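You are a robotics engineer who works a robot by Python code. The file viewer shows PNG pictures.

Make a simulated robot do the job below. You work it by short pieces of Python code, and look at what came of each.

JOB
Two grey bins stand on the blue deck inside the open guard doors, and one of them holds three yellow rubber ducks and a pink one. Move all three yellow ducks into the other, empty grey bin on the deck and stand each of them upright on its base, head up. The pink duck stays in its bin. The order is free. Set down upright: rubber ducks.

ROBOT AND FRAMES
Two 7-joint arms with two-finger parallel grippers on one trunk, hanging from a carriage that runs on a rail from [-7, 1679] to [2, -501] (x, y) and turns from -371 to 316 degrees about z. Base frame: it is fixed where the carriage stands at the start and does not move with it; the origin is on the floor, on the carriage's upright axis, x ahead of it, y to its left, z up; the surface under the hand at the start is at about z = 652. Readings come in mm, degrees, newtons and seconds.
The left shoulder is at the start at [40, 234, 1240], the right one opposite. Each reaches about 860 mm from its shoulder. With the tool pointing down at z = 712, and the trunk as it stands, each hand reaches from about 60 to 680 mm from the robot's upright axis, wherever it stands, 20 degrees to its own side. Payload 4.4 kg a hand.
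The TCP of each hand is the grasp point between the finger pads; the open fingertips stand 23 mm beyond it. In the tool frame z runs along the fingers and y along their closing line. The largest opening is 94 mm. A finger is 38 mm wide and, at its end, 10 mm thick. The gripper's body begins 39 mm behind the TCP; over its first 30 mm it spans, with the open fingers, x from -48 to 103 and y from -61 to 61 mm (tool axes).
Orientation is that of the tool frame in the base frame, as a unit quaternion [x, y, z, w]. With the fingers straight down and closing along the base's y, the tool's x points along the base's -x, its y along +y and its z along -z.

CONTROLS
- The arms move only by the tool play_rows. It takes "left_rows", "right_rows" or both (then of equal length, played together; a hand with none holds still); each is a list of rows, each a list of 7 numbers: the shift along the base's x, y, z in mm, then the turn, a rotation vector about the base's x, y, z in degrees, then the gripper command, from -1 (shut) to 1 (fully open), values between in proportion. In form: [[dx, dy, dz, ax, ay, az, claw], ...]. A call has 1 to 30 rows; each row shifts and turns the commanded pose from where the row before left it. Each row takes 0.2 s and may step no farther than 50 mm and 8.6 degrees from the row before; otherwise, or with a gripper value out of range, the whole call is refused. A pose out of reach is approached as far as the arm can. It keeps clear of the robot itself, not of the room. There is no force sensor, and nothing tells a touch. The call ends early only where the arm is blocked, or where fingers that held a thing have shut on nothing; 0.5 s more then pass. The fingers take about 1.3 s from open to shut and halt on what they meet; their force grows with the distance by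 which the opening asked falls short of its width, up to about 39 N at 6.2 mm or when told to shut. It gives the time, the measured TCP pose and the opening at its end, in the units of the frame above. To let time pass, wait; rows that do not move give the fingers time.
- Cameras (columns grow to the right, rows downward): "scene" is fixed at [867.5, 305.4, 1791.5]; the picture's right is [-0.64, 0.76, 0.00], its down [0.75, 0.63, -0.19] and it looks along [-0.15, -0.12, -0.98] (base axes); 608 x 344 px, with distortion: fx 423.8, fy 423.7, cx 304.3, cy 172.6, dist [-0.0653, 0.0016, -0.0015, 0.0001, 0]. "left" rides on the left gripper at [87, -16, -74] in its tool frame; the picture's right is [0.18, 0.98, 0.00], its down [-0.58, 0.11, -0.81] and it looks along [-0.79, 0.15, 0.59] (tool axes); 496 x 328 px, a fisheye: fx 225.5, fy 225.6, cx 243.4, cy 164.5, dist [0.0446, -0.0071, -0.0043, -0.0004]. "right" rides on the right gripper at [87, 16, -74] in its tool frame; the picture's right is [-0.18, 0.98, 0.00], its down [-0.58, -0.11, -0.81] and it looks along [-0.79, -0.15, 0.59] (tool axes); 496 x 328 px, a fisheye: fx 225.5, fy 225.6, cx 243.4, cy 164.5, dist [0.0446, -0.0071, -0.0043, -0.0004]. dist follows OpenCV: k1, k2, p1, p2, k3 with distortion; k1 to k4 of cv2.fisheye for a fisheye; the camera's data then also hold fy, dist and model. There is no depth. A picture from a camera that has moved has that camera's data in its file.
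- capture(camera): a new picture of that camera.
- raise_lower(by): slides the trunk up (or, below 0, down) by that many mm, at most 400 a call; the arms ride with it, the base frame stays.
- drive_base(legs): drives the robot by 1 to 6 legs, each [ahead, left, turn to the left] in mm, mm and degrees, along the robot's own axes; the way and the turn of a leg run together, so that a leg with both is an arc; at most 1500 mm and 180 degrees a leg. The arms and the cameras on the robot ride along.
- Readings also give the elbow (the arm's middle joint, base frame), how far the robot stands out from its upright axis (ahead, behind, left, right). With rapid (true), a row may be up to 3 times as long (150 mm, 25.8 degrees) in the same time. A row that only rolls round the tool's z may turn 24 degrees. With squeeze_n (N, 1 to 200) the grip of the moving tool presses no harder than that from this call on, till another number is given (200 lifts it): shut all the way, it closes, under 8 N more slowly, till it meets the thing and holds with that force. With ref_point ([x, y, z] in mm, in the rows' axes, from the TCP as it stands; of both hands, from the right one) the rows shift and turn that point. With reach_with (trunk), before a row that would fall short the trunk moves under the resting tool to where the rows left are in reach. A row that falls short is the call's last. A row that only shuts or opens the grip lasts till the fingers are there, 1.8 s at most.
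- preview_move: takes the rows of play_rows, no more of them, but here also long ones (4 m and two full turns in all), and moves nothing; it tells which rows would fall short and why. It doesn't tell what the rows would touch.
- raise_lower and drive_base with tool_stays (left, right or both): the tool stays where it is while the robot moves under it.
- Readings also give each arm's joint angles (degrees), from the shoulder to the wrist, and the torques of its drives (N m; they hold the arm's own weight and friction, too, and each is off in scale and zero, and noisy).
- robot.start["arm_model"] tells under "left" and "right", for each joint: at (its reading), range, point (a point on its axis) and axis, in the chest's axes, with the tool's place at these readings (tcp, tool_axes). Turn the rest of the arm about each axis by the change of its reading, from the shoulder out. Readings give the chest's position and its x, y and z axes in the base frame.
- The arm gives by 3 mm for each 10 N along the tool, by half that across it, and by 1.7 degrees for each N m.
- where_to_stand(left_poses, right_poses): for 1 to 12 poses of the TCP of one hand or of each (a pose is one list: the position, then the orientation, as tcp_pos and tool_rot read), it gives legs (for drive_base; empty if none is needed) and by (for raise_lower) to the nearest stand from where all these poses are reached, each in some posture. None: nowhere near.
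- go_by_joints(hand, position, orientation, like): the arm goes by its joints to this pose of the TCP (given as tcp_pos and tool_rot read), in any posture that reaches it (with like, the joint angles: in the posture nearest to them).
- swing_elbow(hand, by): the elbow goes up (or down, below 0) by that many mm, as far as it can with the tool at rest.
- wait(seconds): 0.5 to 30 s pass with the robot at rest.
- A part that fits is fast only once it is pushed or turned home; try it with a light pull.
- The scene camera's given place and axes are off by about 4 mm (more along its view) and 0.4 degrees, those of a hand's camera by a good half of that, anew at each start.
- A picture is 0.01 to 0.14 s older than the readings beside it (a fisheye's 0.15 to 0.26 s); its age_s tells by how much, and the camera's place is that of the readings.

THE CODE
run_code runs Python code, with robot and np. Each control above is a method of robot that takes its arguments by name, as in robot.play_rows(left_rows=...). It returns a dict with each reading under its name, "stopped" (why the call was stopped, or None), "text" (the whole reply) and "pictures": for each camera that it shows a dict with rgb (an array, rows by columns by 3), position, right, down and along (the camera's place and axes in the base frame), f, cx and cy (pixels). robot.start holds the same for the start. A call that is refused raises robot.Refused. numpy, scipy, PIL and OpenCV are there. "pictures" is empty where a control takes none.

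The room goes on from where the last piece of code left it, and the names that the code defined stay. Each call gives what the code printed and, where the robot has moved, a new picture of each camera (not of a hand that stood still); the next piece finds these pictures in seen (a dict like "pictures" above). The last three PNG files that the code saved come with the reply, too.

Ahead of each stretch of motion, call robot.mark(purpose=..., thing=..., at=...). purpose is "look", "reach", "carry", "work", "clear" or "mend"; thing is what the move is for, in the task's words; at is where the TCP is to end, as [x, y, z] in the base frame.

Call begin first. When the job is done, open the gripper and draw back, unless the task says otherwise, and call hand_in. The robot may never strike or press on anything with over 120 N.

Request:
begin()

```text
The code runs in /workdir/runs/start0.
t: 0.0
left_tcp_pos: [422.9, 230.4, 992.6]
left_tool_rot: [0.0, 1.0, 0.0, 0.0]
left_gripper_width: 94.1
left_joint angles: [38.9, 42.3, -40.8, 122.9, 63.0, -115.1, 58.4]
left_joint torques: [14.77, 4.32, 6.5, 4.6, 0.05, 0.02, -0.14]
left_elbow: [239.4, 469.0, 1028.8]
right_tcp_pos: [495.5, -60.1, 983.9]
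right_tool_rot: [0.0, 1.0, 0.0, 0.0]
right_gripper_width: 94.0
right_joint angles: [50.8, 16.8, -53.1, 100.6, 53.7, -115.2, 62.9]
right_joint torques: [20.15, -1.44, 7.15, 3.61, 0.18, -0.07, 0.06]
right_elbow: [334.8, -320.3, 1024.5]
trunk travel left (down, up): [-377.0, 393.0]
robot x, y, heading: [-0.2, -0.4, -0.3]
stands out: [548.0, 94.0, 553.0, 393.0]
chest position: [0.6, -0.4, 1239.9]
chest axes: [[1.0, 0.0, 0.0], [0.0, 1.0, 0.0], [0.0, 0.0, 1.0]]
at 0 s; pictures: scene, right, left
```

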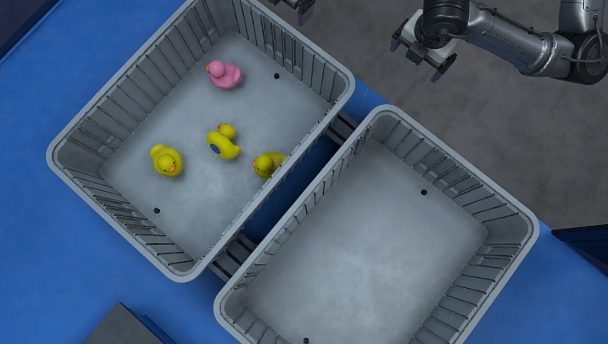

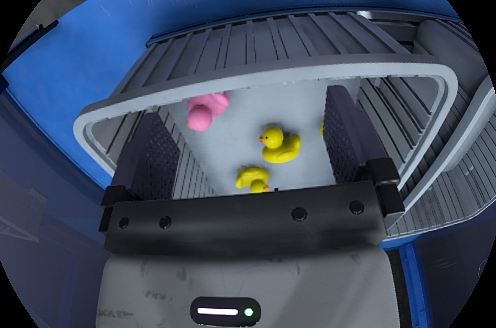

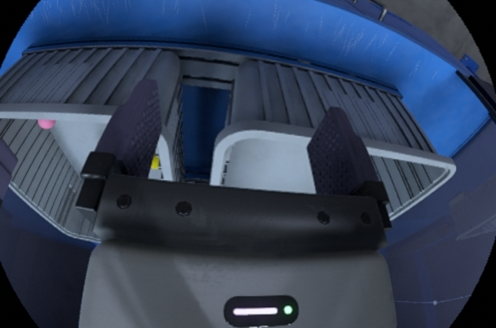

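```python
import numpy as np, cv2
from PIL import Image
s=robot.start
print(s.keys())
for k,v in s.items():
    if k not in ('pictures',): print(k, v)
for c,p in s['pictures'].items():
    print(c,{k:(v if k!='rgb' else v.shape) for k,v in p.items()})
def save(p,name,scale=3,box=None):
    im=Image.fromarray(np.asarray(p['rgb']).astype(np.uint8))
    if box: im=im.crop(box)
    im=im.resize((im.width*scale,im.height*scale),Image.BICUBIC)
    im.save(name)
save(s['pictures']['scene'],'a.png',3)
save(s['pictures']['right'],'b.png',3)
save(s['pictures']['left'],'c.png',3)
```

```text
dict_keys(['stopped', 'text', 't', 'left_tcp_pos', 'left_tool_rot', 'left_gripper_width', 'left_joint angles', 'left_joint torques', 'left_elbow', 'right_tcp_pos', 'right_tool_rot', 'right_gripper_width', 'right_joint angles', 'right_joint torques', 'right_elbow', 'trunk travel left (down, up)', 'robot x, y, heading', 'stands out', 'chest position', 'chest axes', 'pictures', 'arm_model'])
stopped None
text t: 0.0
left_tcp_pos: [422.9, 230.4, 992.6]
left_tool_rot: [0.0, 1.0, 0.0, 0.0]
left_gripper_width: 94.1
left_joint angles: [38.9, 42.3, -40.8, 122.9, 63.0, -115.1, 58.4]
left_joint torques: [14.77, 4.32, 6.5, 4.6, 0.05, 0.02, -0.14]
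left_elbow: [239.4, 469.0, 1028.8]
right_tcp_pos: [495.5, -60.1, 983.9]
right_tool_rot: [0.0, 1.0, 0.0, 0.0]
right_gripper_width: 94.0
right_joint angles: [50.8, 16.8, -53.1, 100.6, 53.7, -115.2, 62.9]
right_joint torques: [20.15, -1.44, 7.15, 3.61, 0.18, -0.07, 0.06]
right_elbow: [334.8, -320.3, 1024.5]
trunk travel left (down, up): [-377.0, 393.0]
robot x, y, heading: [-0.2, -0.4, -0.3]
stands out: [548.0, 94.0, 553.0, 393.0]
chest position: [0.6, -0.4, 1239.9]
chest axes: [[1.0, 0.0, 0.0], [0.0, 1.0, 0.0], [0.0, 0.0, 1.0]]
t 0.0
left_tcp_pos [422.9, 230.4, 992.6]
left_tool_rot [0.0, 1.0, 0.0, 0.0]
left_gripper_width 94.1
left_joint angles [38.9, 42.3, -40.8, 122.9, 63.0, -115.1, 58.4]
left_joint torques [14.77, 4.32, 6.5, 4.6, 0.05, 0.02, -0.14]
left_elbow [239.4, 469.0, 1028.8]
right_tcp_pos [495.5, -60.1, 983.9]
right_tool_rot [0.0, 1.0, 0.0, 0.0]
right_gripper_width 94.0
right_joint angles [50.8, 16.8, -53.1, 100.6, 53.7, -115.2, 62.9]
right_joint torques [20.15, -1.44, 7.15, 3.61, 0.18, -0.07, 0.06]
right_elbow [334.8, -320.3, 1024.5]
trunk travel left (down, up) [-377.0, 393.0]
robot x, y, heading [-0.2, -0.4, -0.3]
stands out [548.0, 94.0, 553.0, 393.0]
chest position [0.6, -0.4, 1239.9]
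chest axes [[1.0, 0.0, 0.0], [0.0, 1.0, 0.0], [0.0, 0.0, 1.0]]
arm_model {'left': {'at': [38.88, 42.33, -40.79, 122.92, 63.02, -115.11, 58.43], 'range': [[-66.0, 170.0], [-23.0, 147.0], [-147.0, 147.0], [2.0, 144.0], [-164.0, 164.0], [-115.0, 115.0], [-172.0, 172.0]], 'point': [[40.0, 161.4, 0.0], [40.0, 234.4, 0.0], [92.1, 310.0, -64.6], [240.8, 471.4, -211.3], [317.1, 400.6, -180.0], [422.1, 229.8, -86.1], [422.1, 229.8, -141.1]], 'axis': [[0.0, -1.0, 0.0], [0.7785, 0.0, 0.6277], [-0.464, -0.6734, 0.5755], [-0.1885, -0.5597, -0.807], [-0.4744, 0.7714, -0.4242], [-0.8519, -0.5238, 0.0002], [0.0003, -0.0001, 1.0]], 'slides': [False, False, False, False, False, False, False], 'tcp': [422.1, 229.9, -248.1], 'tool_axes': [[-1.0, -0.0003, 0.0003], [-0.0003, 1.0, 0.0001], [-0.0003, 0.0001, -1.0]]}, 'right': {'at': [50.82, 16.76, -53.12, 100.58, 53.67, -115.16, 62.9], 'range': [[-66.0, 170.0], [-23.0, 147.0], [-147.0, 147.0], [2.0, 144.0], [-164.0, 164.0], [-115.0, 115.0], [-172.0, 172.0]], 'point': [[40.0, -161.4, 0.0], [40.0, -234.3, 0.0], [123.4, -266.7, -67.9], [335.4, -318.4, -216.5], [404.4, -238.9, -189.0], [495.6, -60.5, -94.9], [495.6, -60.5, -149.9]], 'axis': [[0.0, -1.0, 0.0], [-0.6317, 0.0, -0.7752], [0.7423, -0.2883, -0.6049], [0.3712, -0.5746, 0.7294], [0.4121, 0.8059, 0.4251], [0.8903, -0.4554, 0.0004], [0.0003, -0.0003, -1.0]], 'slides': [False, False, False, False, False, False, False], 'tcp': [495.6, -60.6, -256.9], 'tool_axes': [[-1.0, -0.0001, -0.0003], [-0.0001, 1.0, -0.0003], [0.0003, -0.0003, -1.0]]}}
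scene {'position': array([ 867.5,  305.4, 1791.5]), 'right': array([-0.6441,  0.7649,  0.    ]), 'down': array([ 0.7505,  0.632 , -0.1933]), 'along': array([-0.1479, -0.1245, -0.9811]), 'f': 423.8, 'cx': 304.3, 'cy': 172.6, 'fy': 423.7, 'dist': array([-0.0653,  0.0016, -0.0015,  0.0001,  0.    ]), 'model': 'radial', 'age_s': 0.064, 'rgb': (344, 608, 3)}
right {'position': array([ 407.3,  -45.9, 1057.7]), 'right': array([0.1845, 0.9828, 0.    ]), 'down': array([ 0.5814, -0.1091,  0.8063]), 'along': array([ 0.7924, -0.1488, -0.5915]), 'f': 225.5, 'cx': 243.4, 'cy': 164.5, 'fy': 225.6, 'dist': array([ 0.0446, -0.0071, -0.0043, -0.0004]), 'model': 'fisheye', 'age_s': 0.184, 'rgb': (328, 496, 3)}
left {'position': array([ 335.9,  213.2, 1066.8]), 'right': array([-1.838e-01,  9.830e-01,  3.000e-04]), 'down': array([0.5822, 0.1085, 0.8057]), 'along': array([ 0.792 ,  0.1482, -0.5923]), 'f': 225.5, 'cx': 243.4, 'cy': 164.5, 'fy': 225.6, 'dist': array([ 0.0446, -0.0071, -0.0043, -0.0004]), 'model': 'fisheye', 'age_s': 0.218, 'rgb': (328, 496, 3)}
at 0 s; pictures: a.png, b.png, c.png
```

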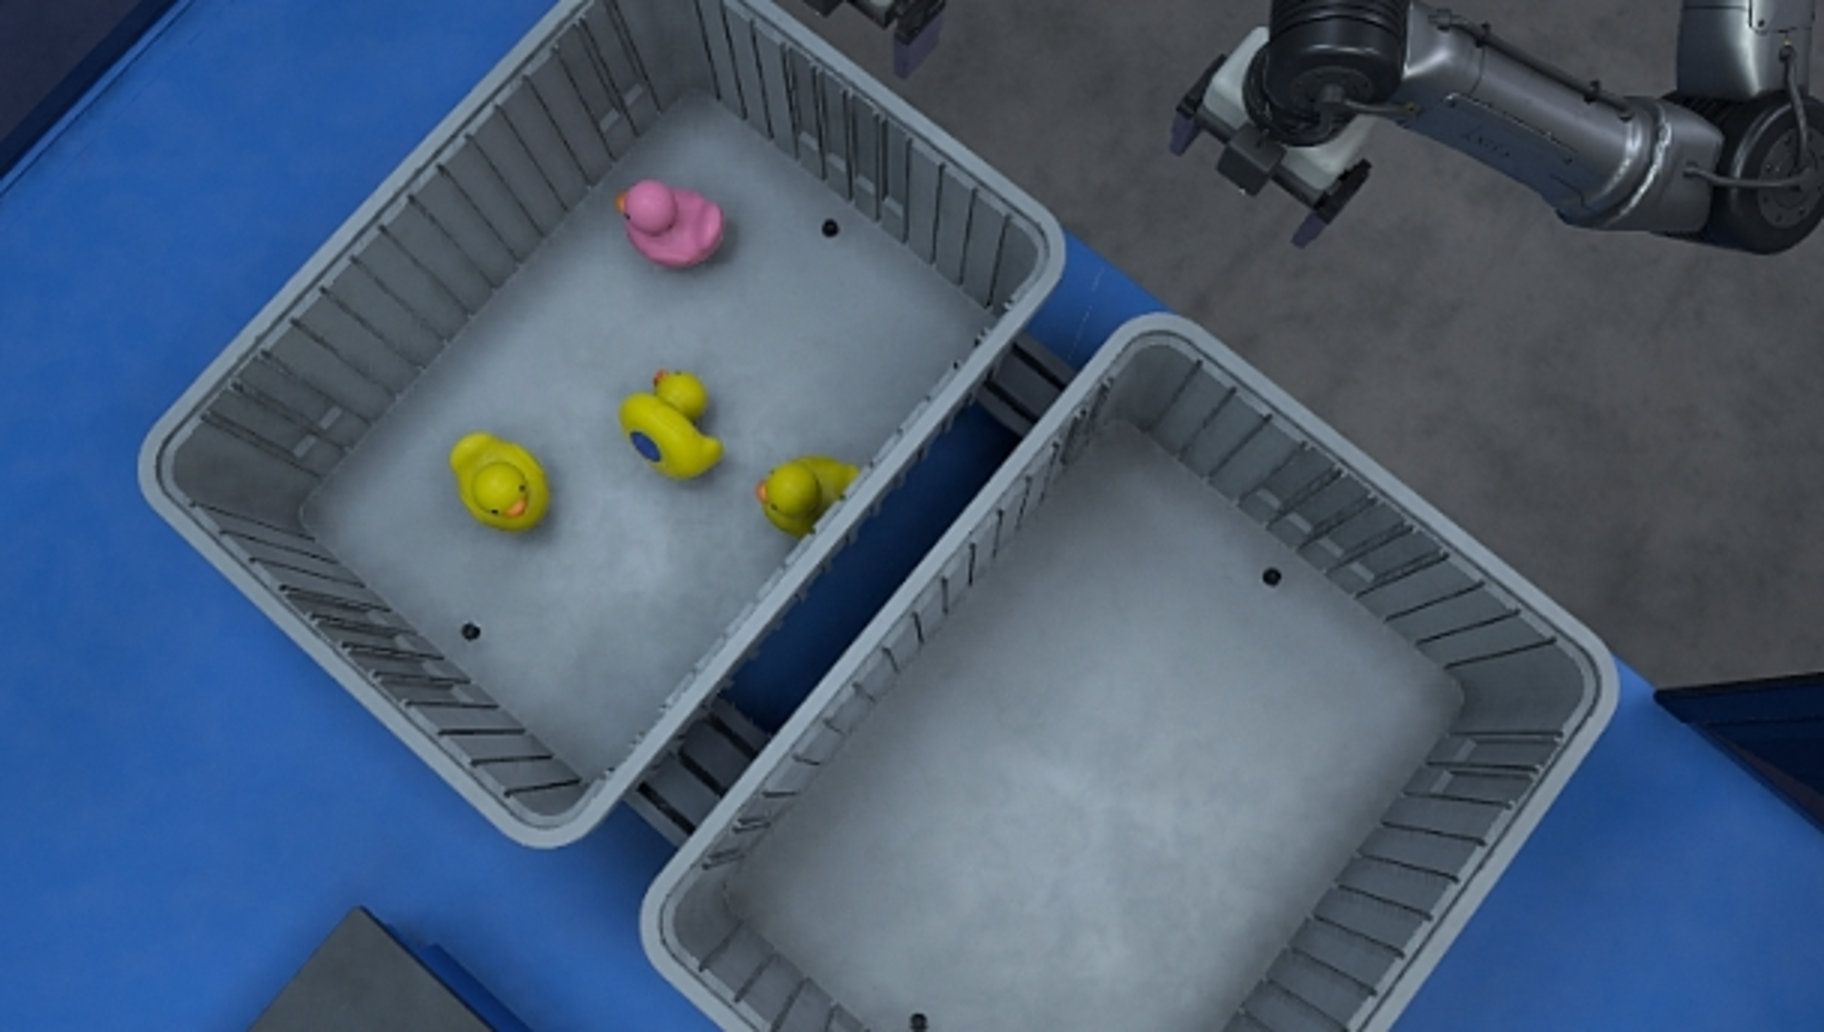

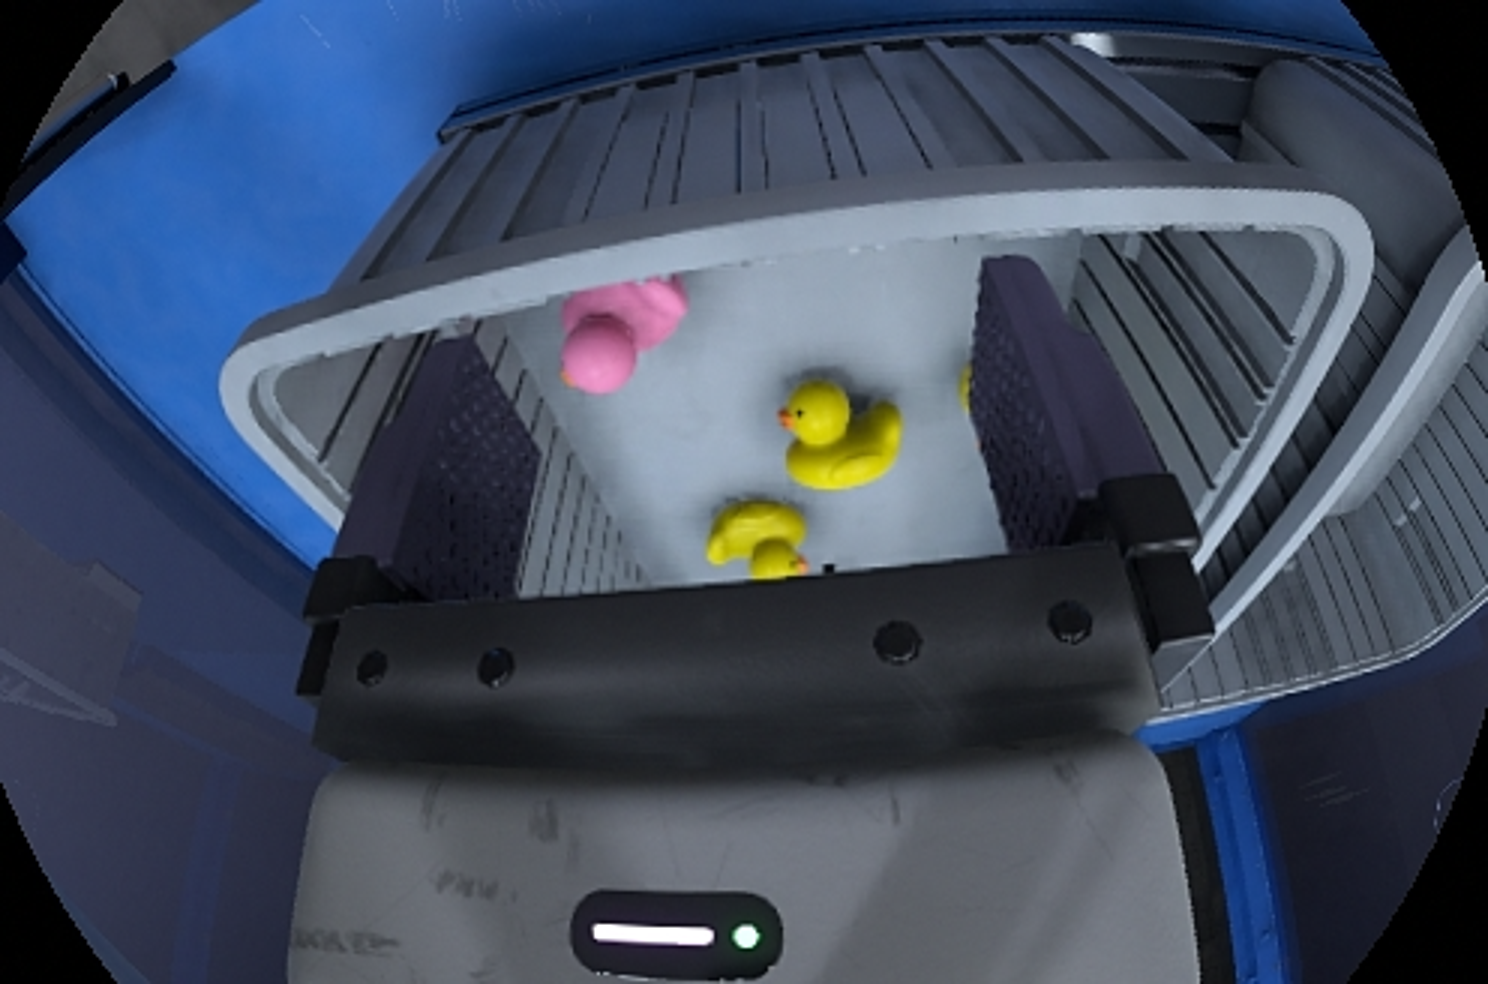

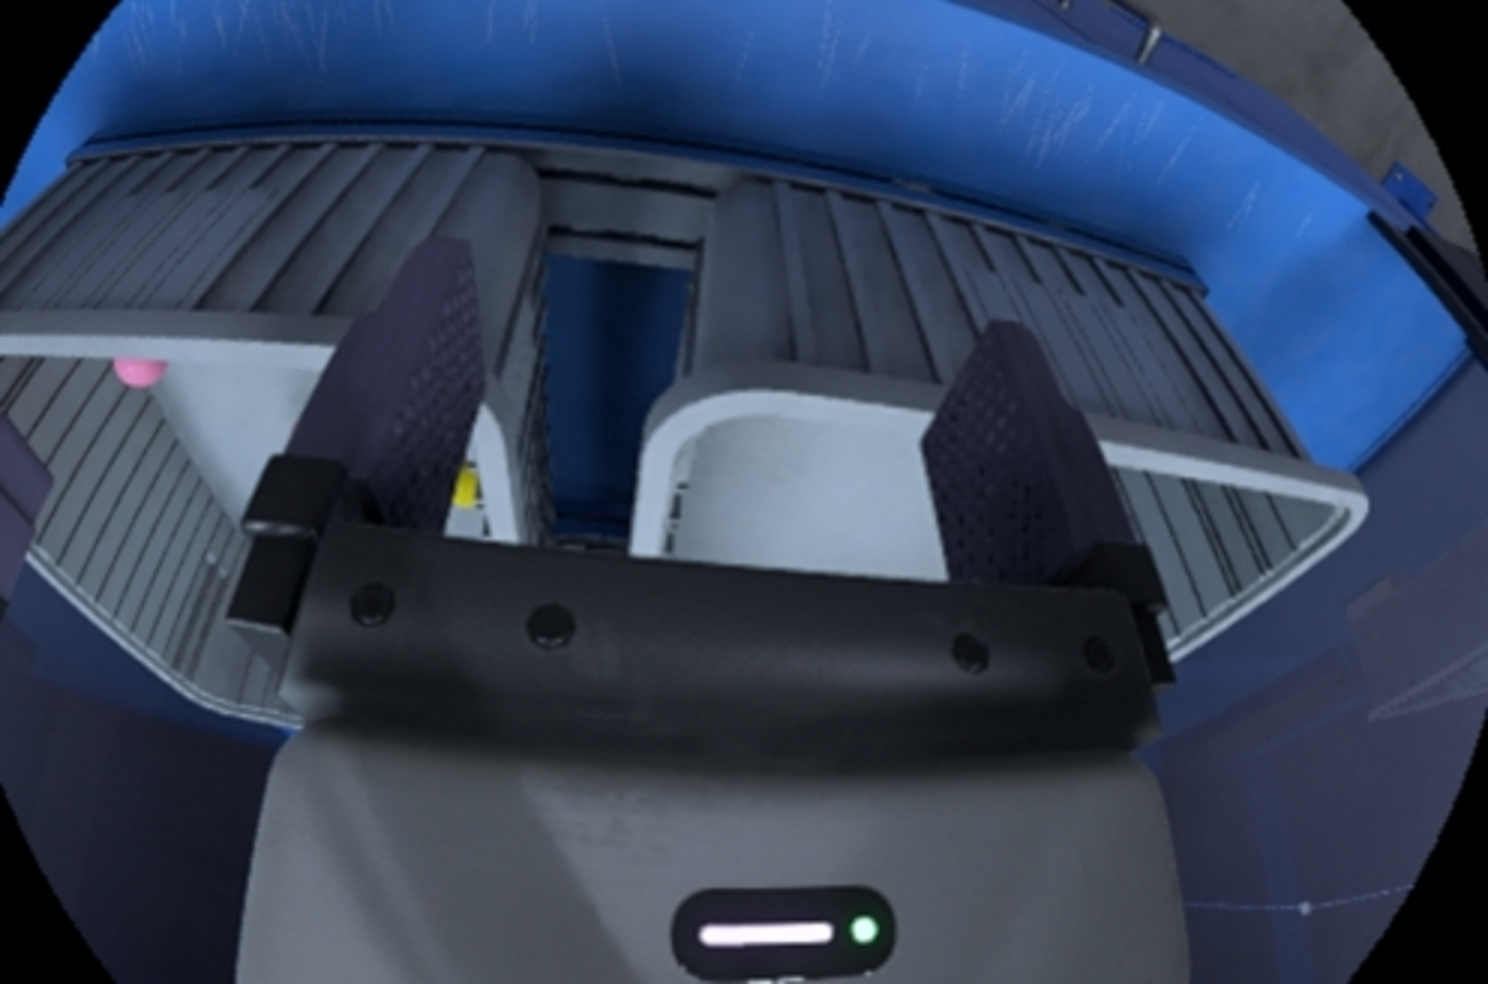

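```python
from scipy.spatial.transform import Rotation as Rot
def camR(p): return np.array([p['right'],p['down'],p['along']]).T
def K(p): return np.array([[p['f'],0,p['cx']],[0,p.get('fy',p['f']),p['cy']],[0,0,1.]])
def ray(p,uv):
    uv=np.array(uv,float).reshape(-1,1,2)
    if p['model']=='fisheye': n=cv2.fisheye.undistortPoints(uv,K(p),np.array(p['dist'],float).reshape(4,1))
    else: n=cv2.undistortPoints(uv,K(p),np.array(p['dist'],float))
    n=n.reshape(-1,2); d=np.c_[n,np.ones(len(n))]@camR(p).T
    d/=np.linalg.norm(d,axis=1)[:,None]
    return d[0] if len(d)==1 else d
def proj(p,X):
    X=np.array(X,float).reshape(-1,3); c=(X-p['position'])@camR(p)
    if p['model']=='fisheye':
        r=np.hypot(c[:,0],c[:,1]); th=np.arctan2(r,c[:,2]); k=p['dist']
        td=th*(1+k[0]*th**2+k[1]*th**4+k[2]*th**6+k[3]*th**8)
        u=np.c_[p['f']*td*c[:,0]/np.maximum(r,1e-9)+p['cx'],p['fy']*td*c[:,1]/np.maximum(r,1e-9)+p['cy']]
    else:
        u=cv2.projectPoints(c.reshape(-1,1,3),np.zeros(3),np.zeros(3),K(p),np.array(p['dist'],float))[0].reshape(-1,2)
    return u[0] if len(u)==1 else u
def onz(p,uv,z):
    d=ray(p,uv); return p['position']+d*(z-p['position'][2])/d[2]
def tri(obs):
    A=np.zeros((3,3));b=np.zeros(3);L=[]
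    for p,uv in obs:
        d=ray(p,uv);M=np.eye(3)-np.outer(d,d);A+=M;b+=M@p['position'];L.append((M,p['position']))
    X=np.linalg.solve(A,b)
    return X.round(1),[round(float(np.linalg.norm(M@(X-o))),1) for M,o in L]
S0,R0,L0=s['pictures']['scene'],s['pictures']['right'],s['pictures']['left']
def q(u,v,k=3): return ((u+.5)/k-.5,(v+.5)/k-.5)
print('pink head',tri([(S0,q(650,206)),(R0,q(599,357))]))
print('lying head',tri([(S0,q(682,396)),(R0,q(819,412))]))
print('lying beak',tri([(S0,q(659,381)),(R0,q(785,418))]))
print('far head',tri([(S0,q(499,489)),(R0,q(774,563))]))
print('far beak',tri([(S0,q(516,510)),(R0,q(803,566))]))
print('far bolt',tri([(S0,q(471,632)),(R0,q(829,569))]))
print('near-right bin inner corner rim',tri([(S0,q(1061,235)),(R0,q(1358,212))]))
print('near-left bin inner corner rim',tri([(S0,q(1150,317)),(L0,q(672,415))]))
save(S0,'a.png',8,(130,40,310,200))
save(R0,'b.png',8,(170,80,340,200))
```

```text
pink head (array([ 649.7, -172.7,  769.6]), [4.0, 4.0])
lying head (array([754.6, -50.2, 736.4]), [1.3, 1.3])
lying beak (array([757.4, -74.6, 735.8]), [1.5, 1.5])
far head (array([ 916.1, -105.4,  758.4]), [2.3, 2.3])
far beak (array([919.5, -80.5, 762.3]), [2.4, 2.4])
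far bolt (array([1026. ,  -59. ,  706.9]), [1.0, 1.0])
near-right bin inner corner rim (array([501.3, 135.6, 904.5]), [3.9, 3.9])
near-left bin inner corner rim (array([507.2, 226.5, 907.2]), [2.0, 2.0])
at 0 s; pictures: a.png, b.png
```

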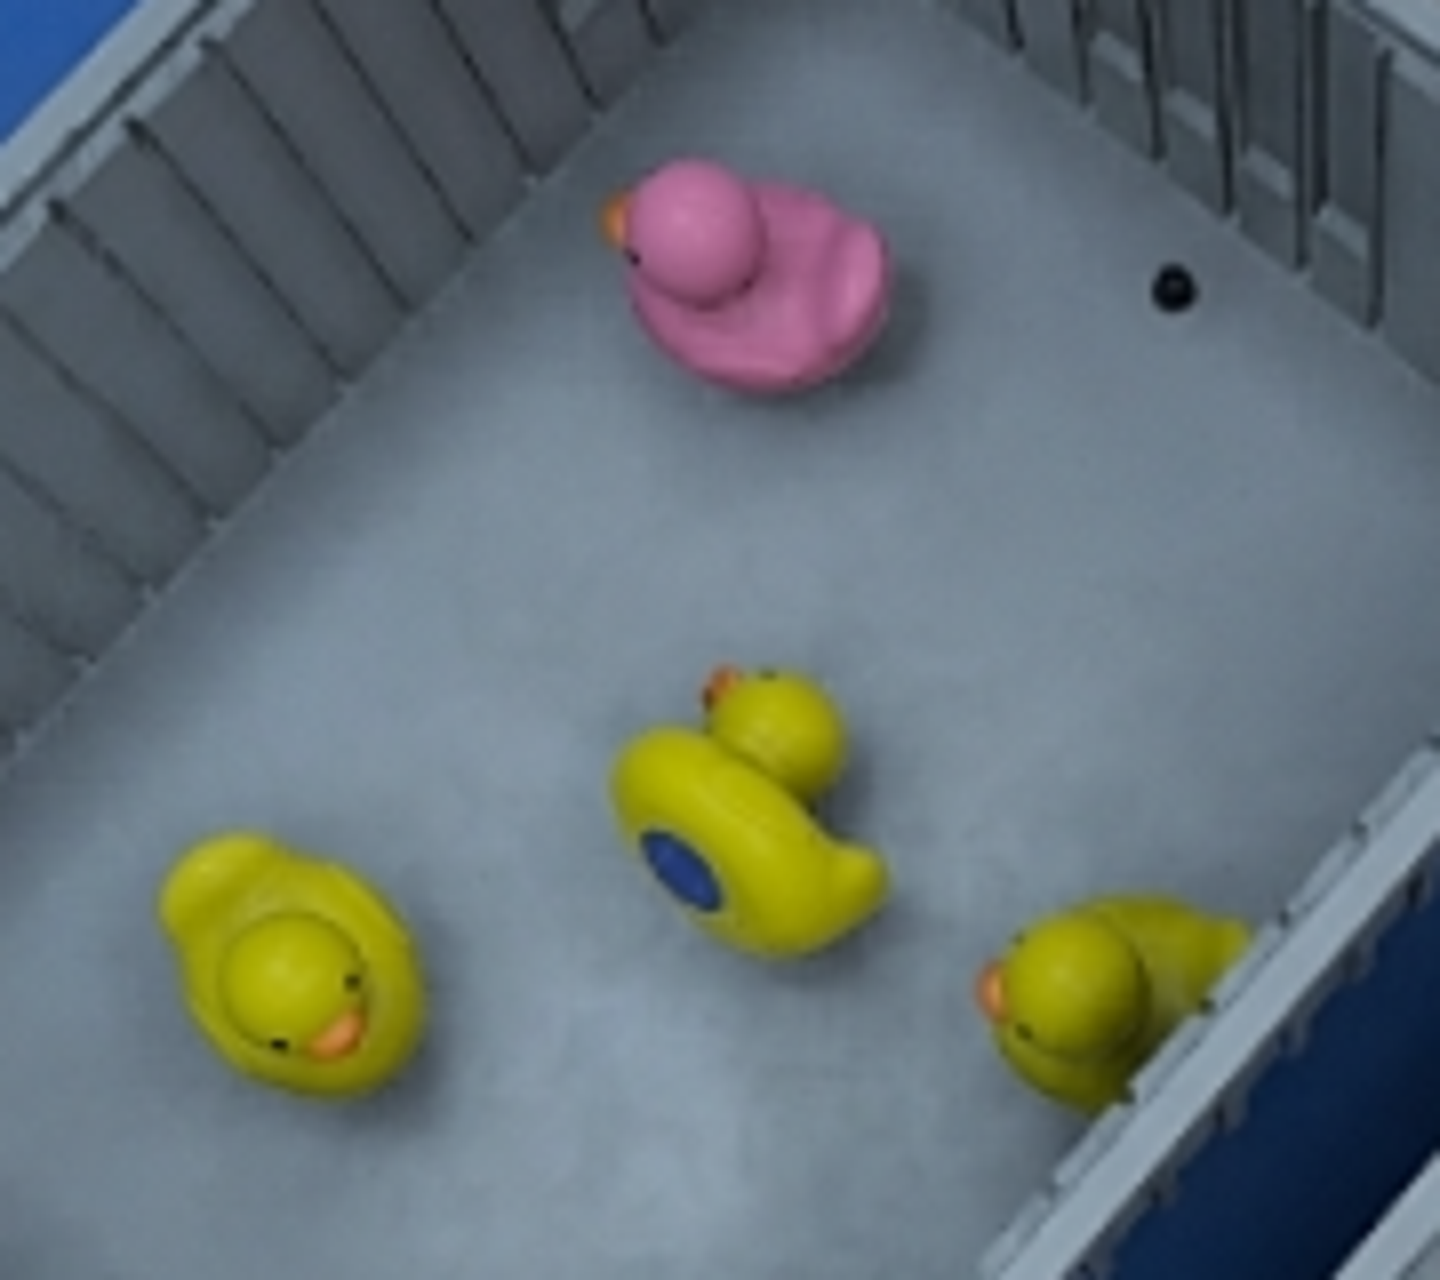

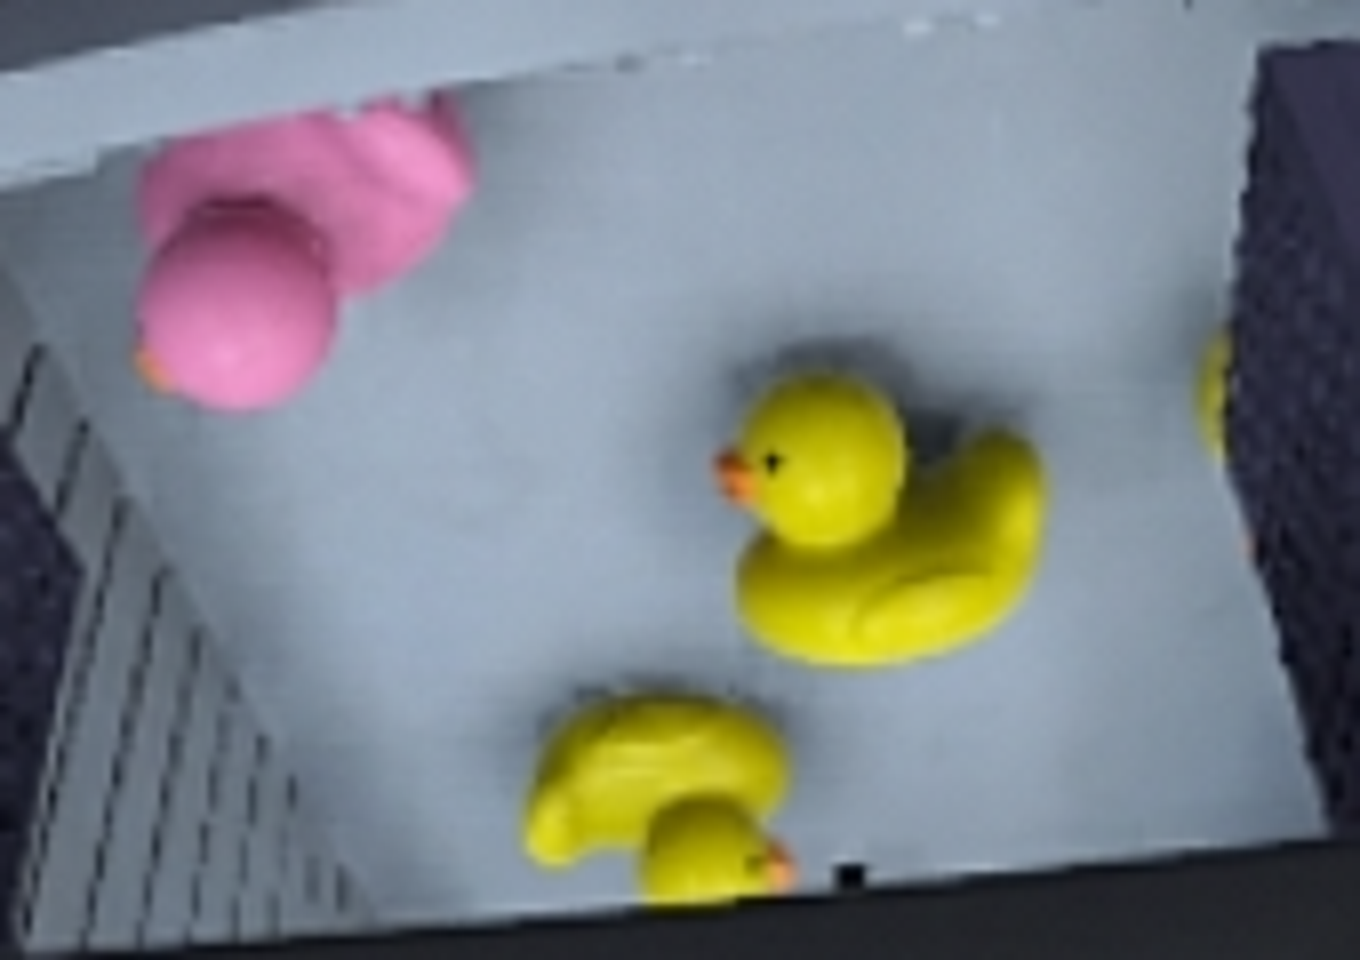

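```python
def ortho(p,z,xr,yr,k=1.5,name='a.png',step=50,ret=False):
    # image up=+x, left=+y
    W=int((yr[1]-yr[0])*k);H=int((xr[1]-xr[0])*k)
    uu,vv=np.meshgrid(np.arange(W),np.arange(H))
    X=np.c_[(xr[1]-vv/k).ravel(),(yr[1]-uu/k).ravel(),np.full(W*H,z)]
    u=proj(p,X).astype(np.float32)
    im=cv2.remap(np.asarray(p['rgb']).astype(np.uint8),u[:,0].reshape(H,W),u[:,1].reshape(H,W),cv2.INTER_CUBIC)
    ov=im.copy()
    for x in range(int(np.ceil(xr[0]/step)*step),int(xr[1]),step):
        v=int((xr[1]-x)*k);cv2.line(ov,(0,v),(W,v),(255,0,0),1);
    for y in range(int(np.ceil(yr[0]/step)*step),int(yr[1]),step):
        u_=int((yr[1]-y)*k);cv2.line(ov,(u_,0),(u_,H),(255,0,0),1)
    im=cv2.addWeighted(im,.6,ov,.4,0)
    for x in range(int(np.ceil(xr[0]/step)*step),int(xr[1]),step):
        cv2.putText(im,str(x),(2,int((xr[1]-x)*k)-2),0,.45,(255,255,255),1)
    for y in range(int(np.ceil(yr[0]/step)*step),int(yr[1]),step):
        cv2.putText(im,str(y),(int((yr[1]-y)*k)+2,14),0,.45,(255,255,255),1)
    if ret: return im
    Image.fromarray(im).save(name)
ortho(S0,905,(300,1250),(-500,850),1.1,'a.png')
ortho(S0,707,(300,1250),(-500,850),1.1,'b.png')
ortho(S0,735,(560,1020),(-260,160),3,'c.png',20)
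```

```text
at 0 s; pictures: a.png, b.png, c.png
```

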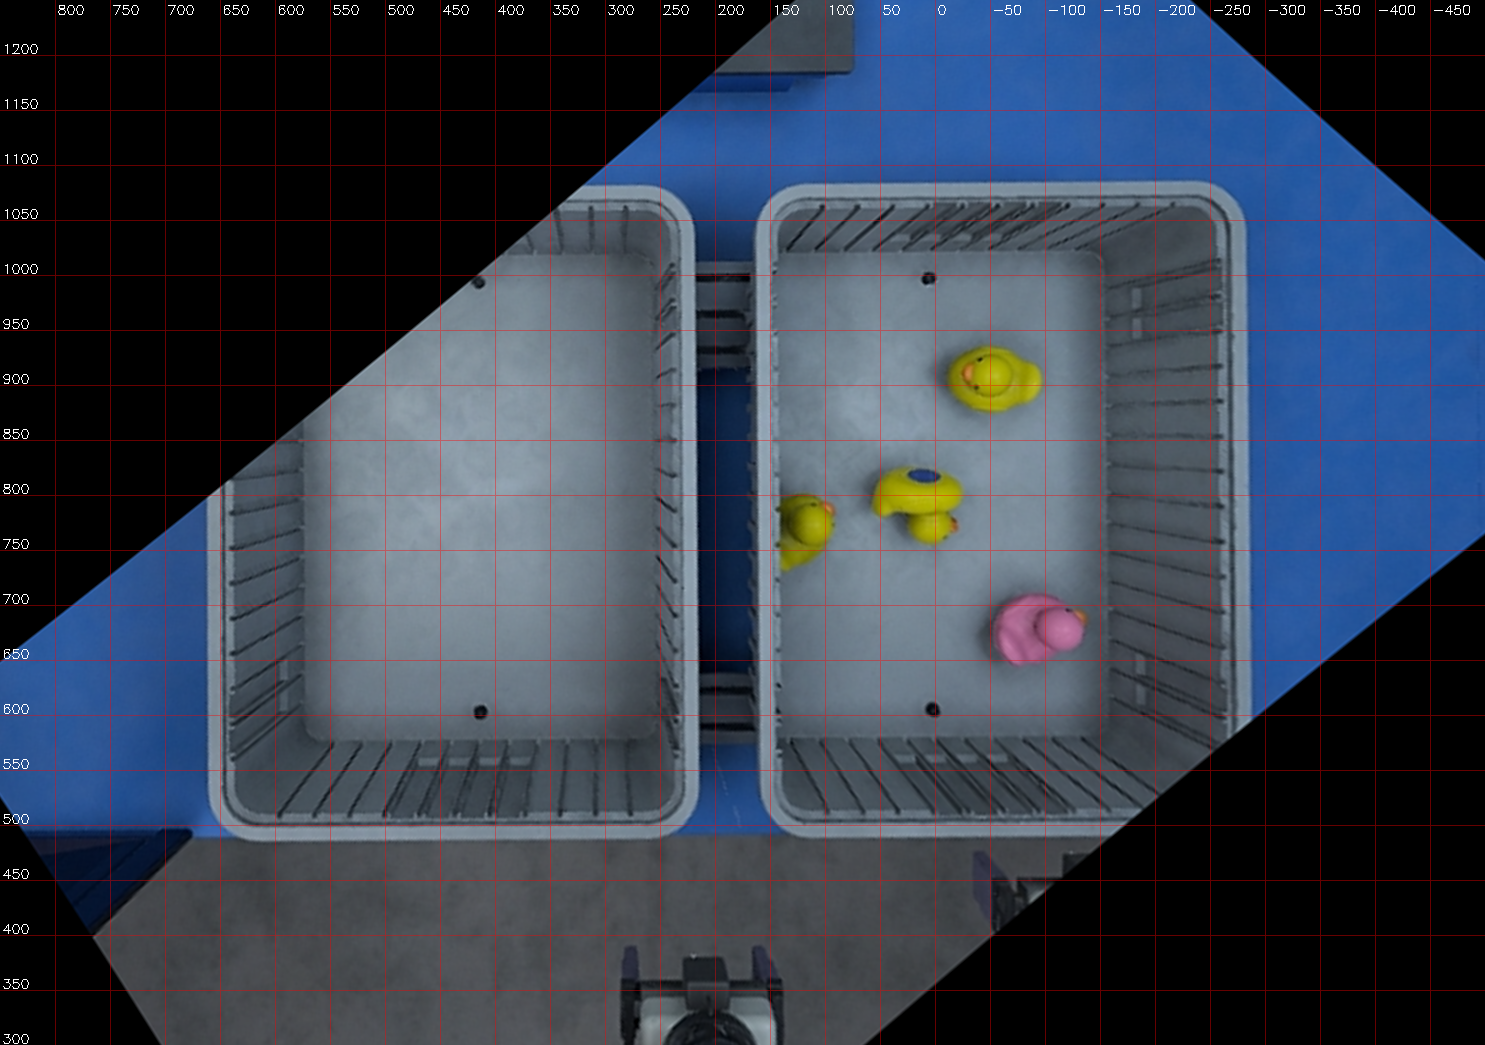

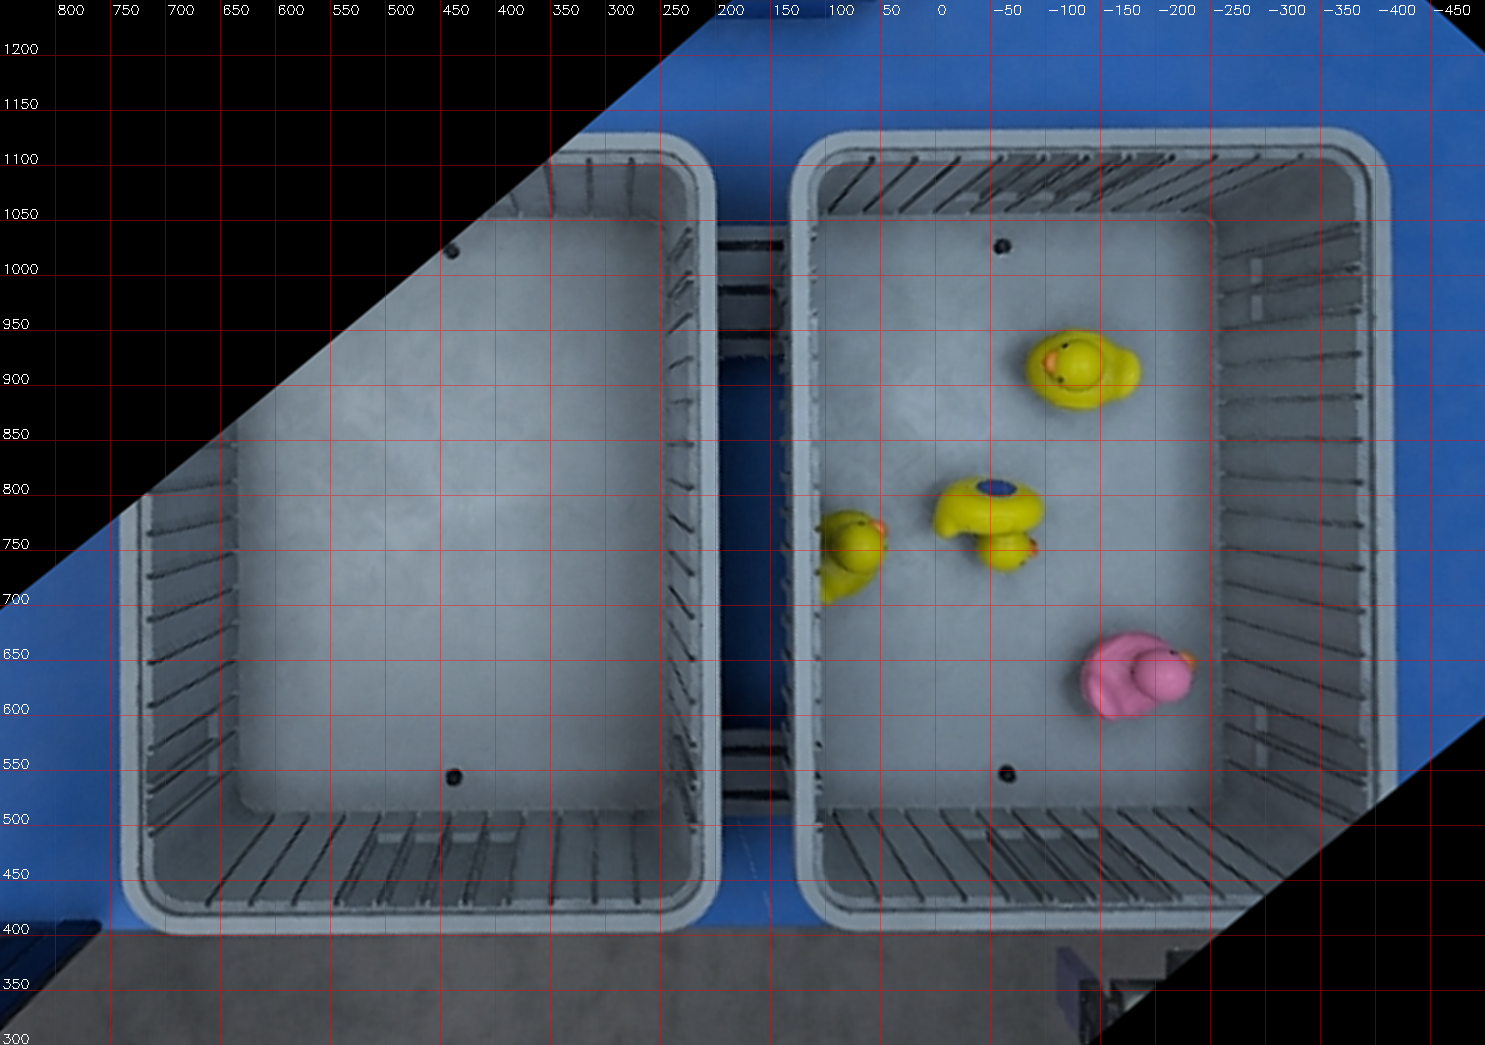

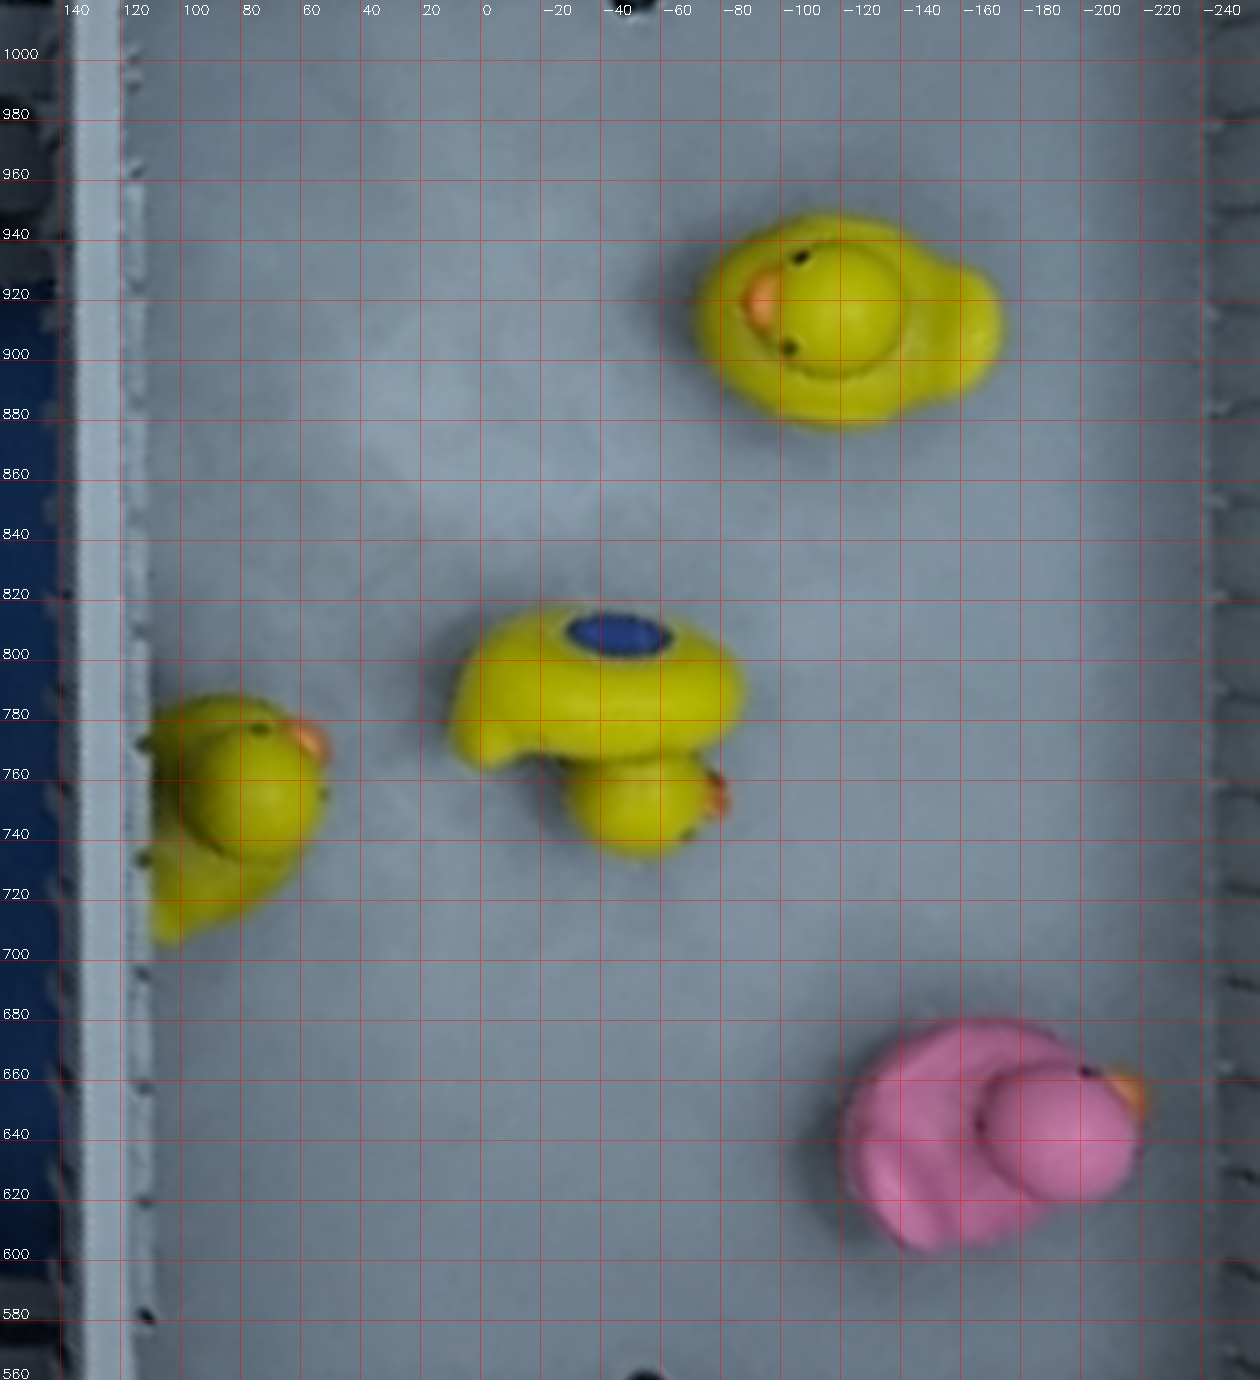

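```python
AM=s['arm_model']
def fk(qd,hand='right',chest=(0.6,-0.4,1239.9),head=0.):
    m=AM[hand];R=np.eye(3);t=np.zeros(3);pts=[];axs=[]
    for i in range(7):
        p=np.array(m['point'][i]);a=np.array(m['axis'][i]);a=a/np.linalg.norm(a)
        pts.append(R@p+t);axs.append(R@a)
        Ri=Rot.from_rotvec(a*np.radians(qd[i]-m['at'][i])).as_matrix()
        t=R@(p-Ri@p)+t;R=R@Ri
    tcp=R@np.array(m['tcp'])+t;T=R@np.array(m['tool_axes']).T
    C=Rot.from_euler('z',head,degrees=True).as_matrix();c=np.array(chest)
    return C@tcp+c,C@T,np.array(pts)@C.T+c,np.array(axs)@C.T
print(fk(s['right_joint angles']))
print(fk([0,0,0,2,0,0,0],chest=(0,0,0)))
Rdown=Rot.from_quat([0,1,0,0])
def toolR(yaw=0,tilt=0,az=0):
    # yaw about the vertical from the start pose, then lean so that the fingers point towards azimuth az
    ax=np.array([np.sin(np.radians(az)),-np.cos(np.radians(az)),0])
    return Rot.from_rotvec(ax*np.radians(tilt))*Rot.from_euler('z',yaw,degrees=True)*Rdown
print(toolR(0,40,0).as_matrix().round(2))
def pose(p,R): return [float(x) for x in p]+[float(x) for x in R.as_quat()]
for nm,ps in dict(A=[pose((915,-107,768),toolR(90,10,0))],A2=[pose((915,-107,768),toolR(0,35,0))],C=[pose((757,82,768),toolR(115,12,90))],B=[pose((750,-52,742),toolR(0,40,0))]).items():
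    r=robot.where_to_stand(right_poses=ps);print(nm,r['text'])
r=robot.preview_move(right_rows=[[200,0,0,0,-20,0,1]]);print({k:v for k,v in r.items()})
```

```text
(array([496.08937148, -61.40916908, 982.92093014]), array([[-9.99999916e-01,  1.74802629e-04, -4.87788613e-04],
       [ 1.75262365e-04,  9.99999747e-01, -7.58119995e-04],
       [ 4.87625856e-04, -7.58175310e-04, -9.99999684e-01]]), array([[  40.6       , -161.8       , 1239.9       ],
       [  40.6       , -234.7       , 1239.9       ],
       [ 123.95874324, -267.1750728 , 1171.98520359],
       [ 335.88287472, -319.06158854, 1023.34199997],
       [ 404.92374377, -239.59449389, 1050.83453111],
       [ 496.21700735,  -61.23496704, 1144.92081706],
       [ 496.17368352,  -61.26015909, 1089.92083989]]), array([[ 0.00000000e+00, -1.00000000e+00,  0.00000000e+00],
       [-6.31976899e-01,  0.00000000e+00, -7.74987225e-01],
       [ 7.41921442e-01, -2.88964068e-01, -6.05022596e-01],
       [ 3.70952704e-01, -5.74752403e-01,  7.29420158e-01],
       [ 4.12518997e-01,  8.05712609e-01,  4.25035608e-01],
       [ 8.90164333e-01, -4.55639607e-01, -9.24925146e-05],
       [-4.87788569e-04, -7.58119927e-04, -9.99999594e-01]]))
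(array([  56.94748866, -234.27446592, -862.82298845]), array([[-9.99392471e-01, -1.13711023e-05,  3.48537867e-02],
       [-6.38000344e-06,  1.00000004e+00,  1.40701516e-04],
       [-3.48538165e-02,  1.40420501e-04, -9.99392502e-01]]), array([[  40.        , -161.4       ,    0.        ],
       [  40.        , -234.3       ,    0.        ],
       [  40.05529557, -234.31158641, -112.31975253],
       [  71.25778801, -234.3072959 , -374.47477241],
       [  43.59233042, -234.29389463, -479.69892494],
       [  51.32609207, -234.2515669 , -700.92052683],
       [  53.25021962, -234.22162399, -755.88685139]]), array([[ 0.00000000e+00, -1.00000000e+00,  0.00000000e+00],
       [-9.99999998e-01,  0.00000000e+00, -6.76202544e-05],
       [ 6.00502926e-05,  7.07478282e-05, -9.99999996e-01],
       [ 6.69356130e-05, -9.99999996e-01, -5.56238778e-05],
       [ 3.49291092e-02,  8.86080877e-05, -9.99389789e-01],
       [ 8.01045413e-05, -9.99999987e-01, -1.41705610e-04],
       [ 3.48537836e-02,  1.40701503e-04, -9.99392412e-01]]))
[[-0.77  0.    0.64]
 [ 0.    1.    0.  ]
 [-0.64  0.   -0.77]]
A legs: [[0.0, 0.0, 60.0]]
by: -300.0
A2 legs: [[0.0, 0.0, 60.0]]
by: -300.0
C legs: [[0.0, 0.0, 60.0]]
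by: -200.0
B legs: [[0.0, 0.0, 30.0]]
by: -200.0
{'stopped': None, 'text': 'every row is in reach', 'every row is in reach': '', 'pictures': {}}
at 0 s; pictures: scene
```

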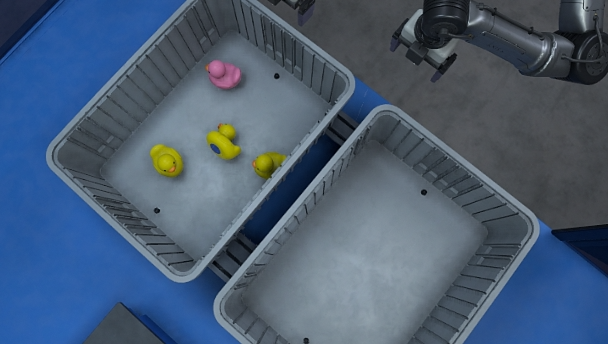

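```python
ortho(L0,652,(-100,1250),(-900,1300),0.65,'a.png',100)
ortho(R0,652,(-100,1250),(-900,1300),0.65,'b.png',100)
ortho(S0,652,(-100,1250),(-900,1300),0.65,'c.png',100)
```

```text
at 0 s; pictures: a.png, b.png, c.png
```

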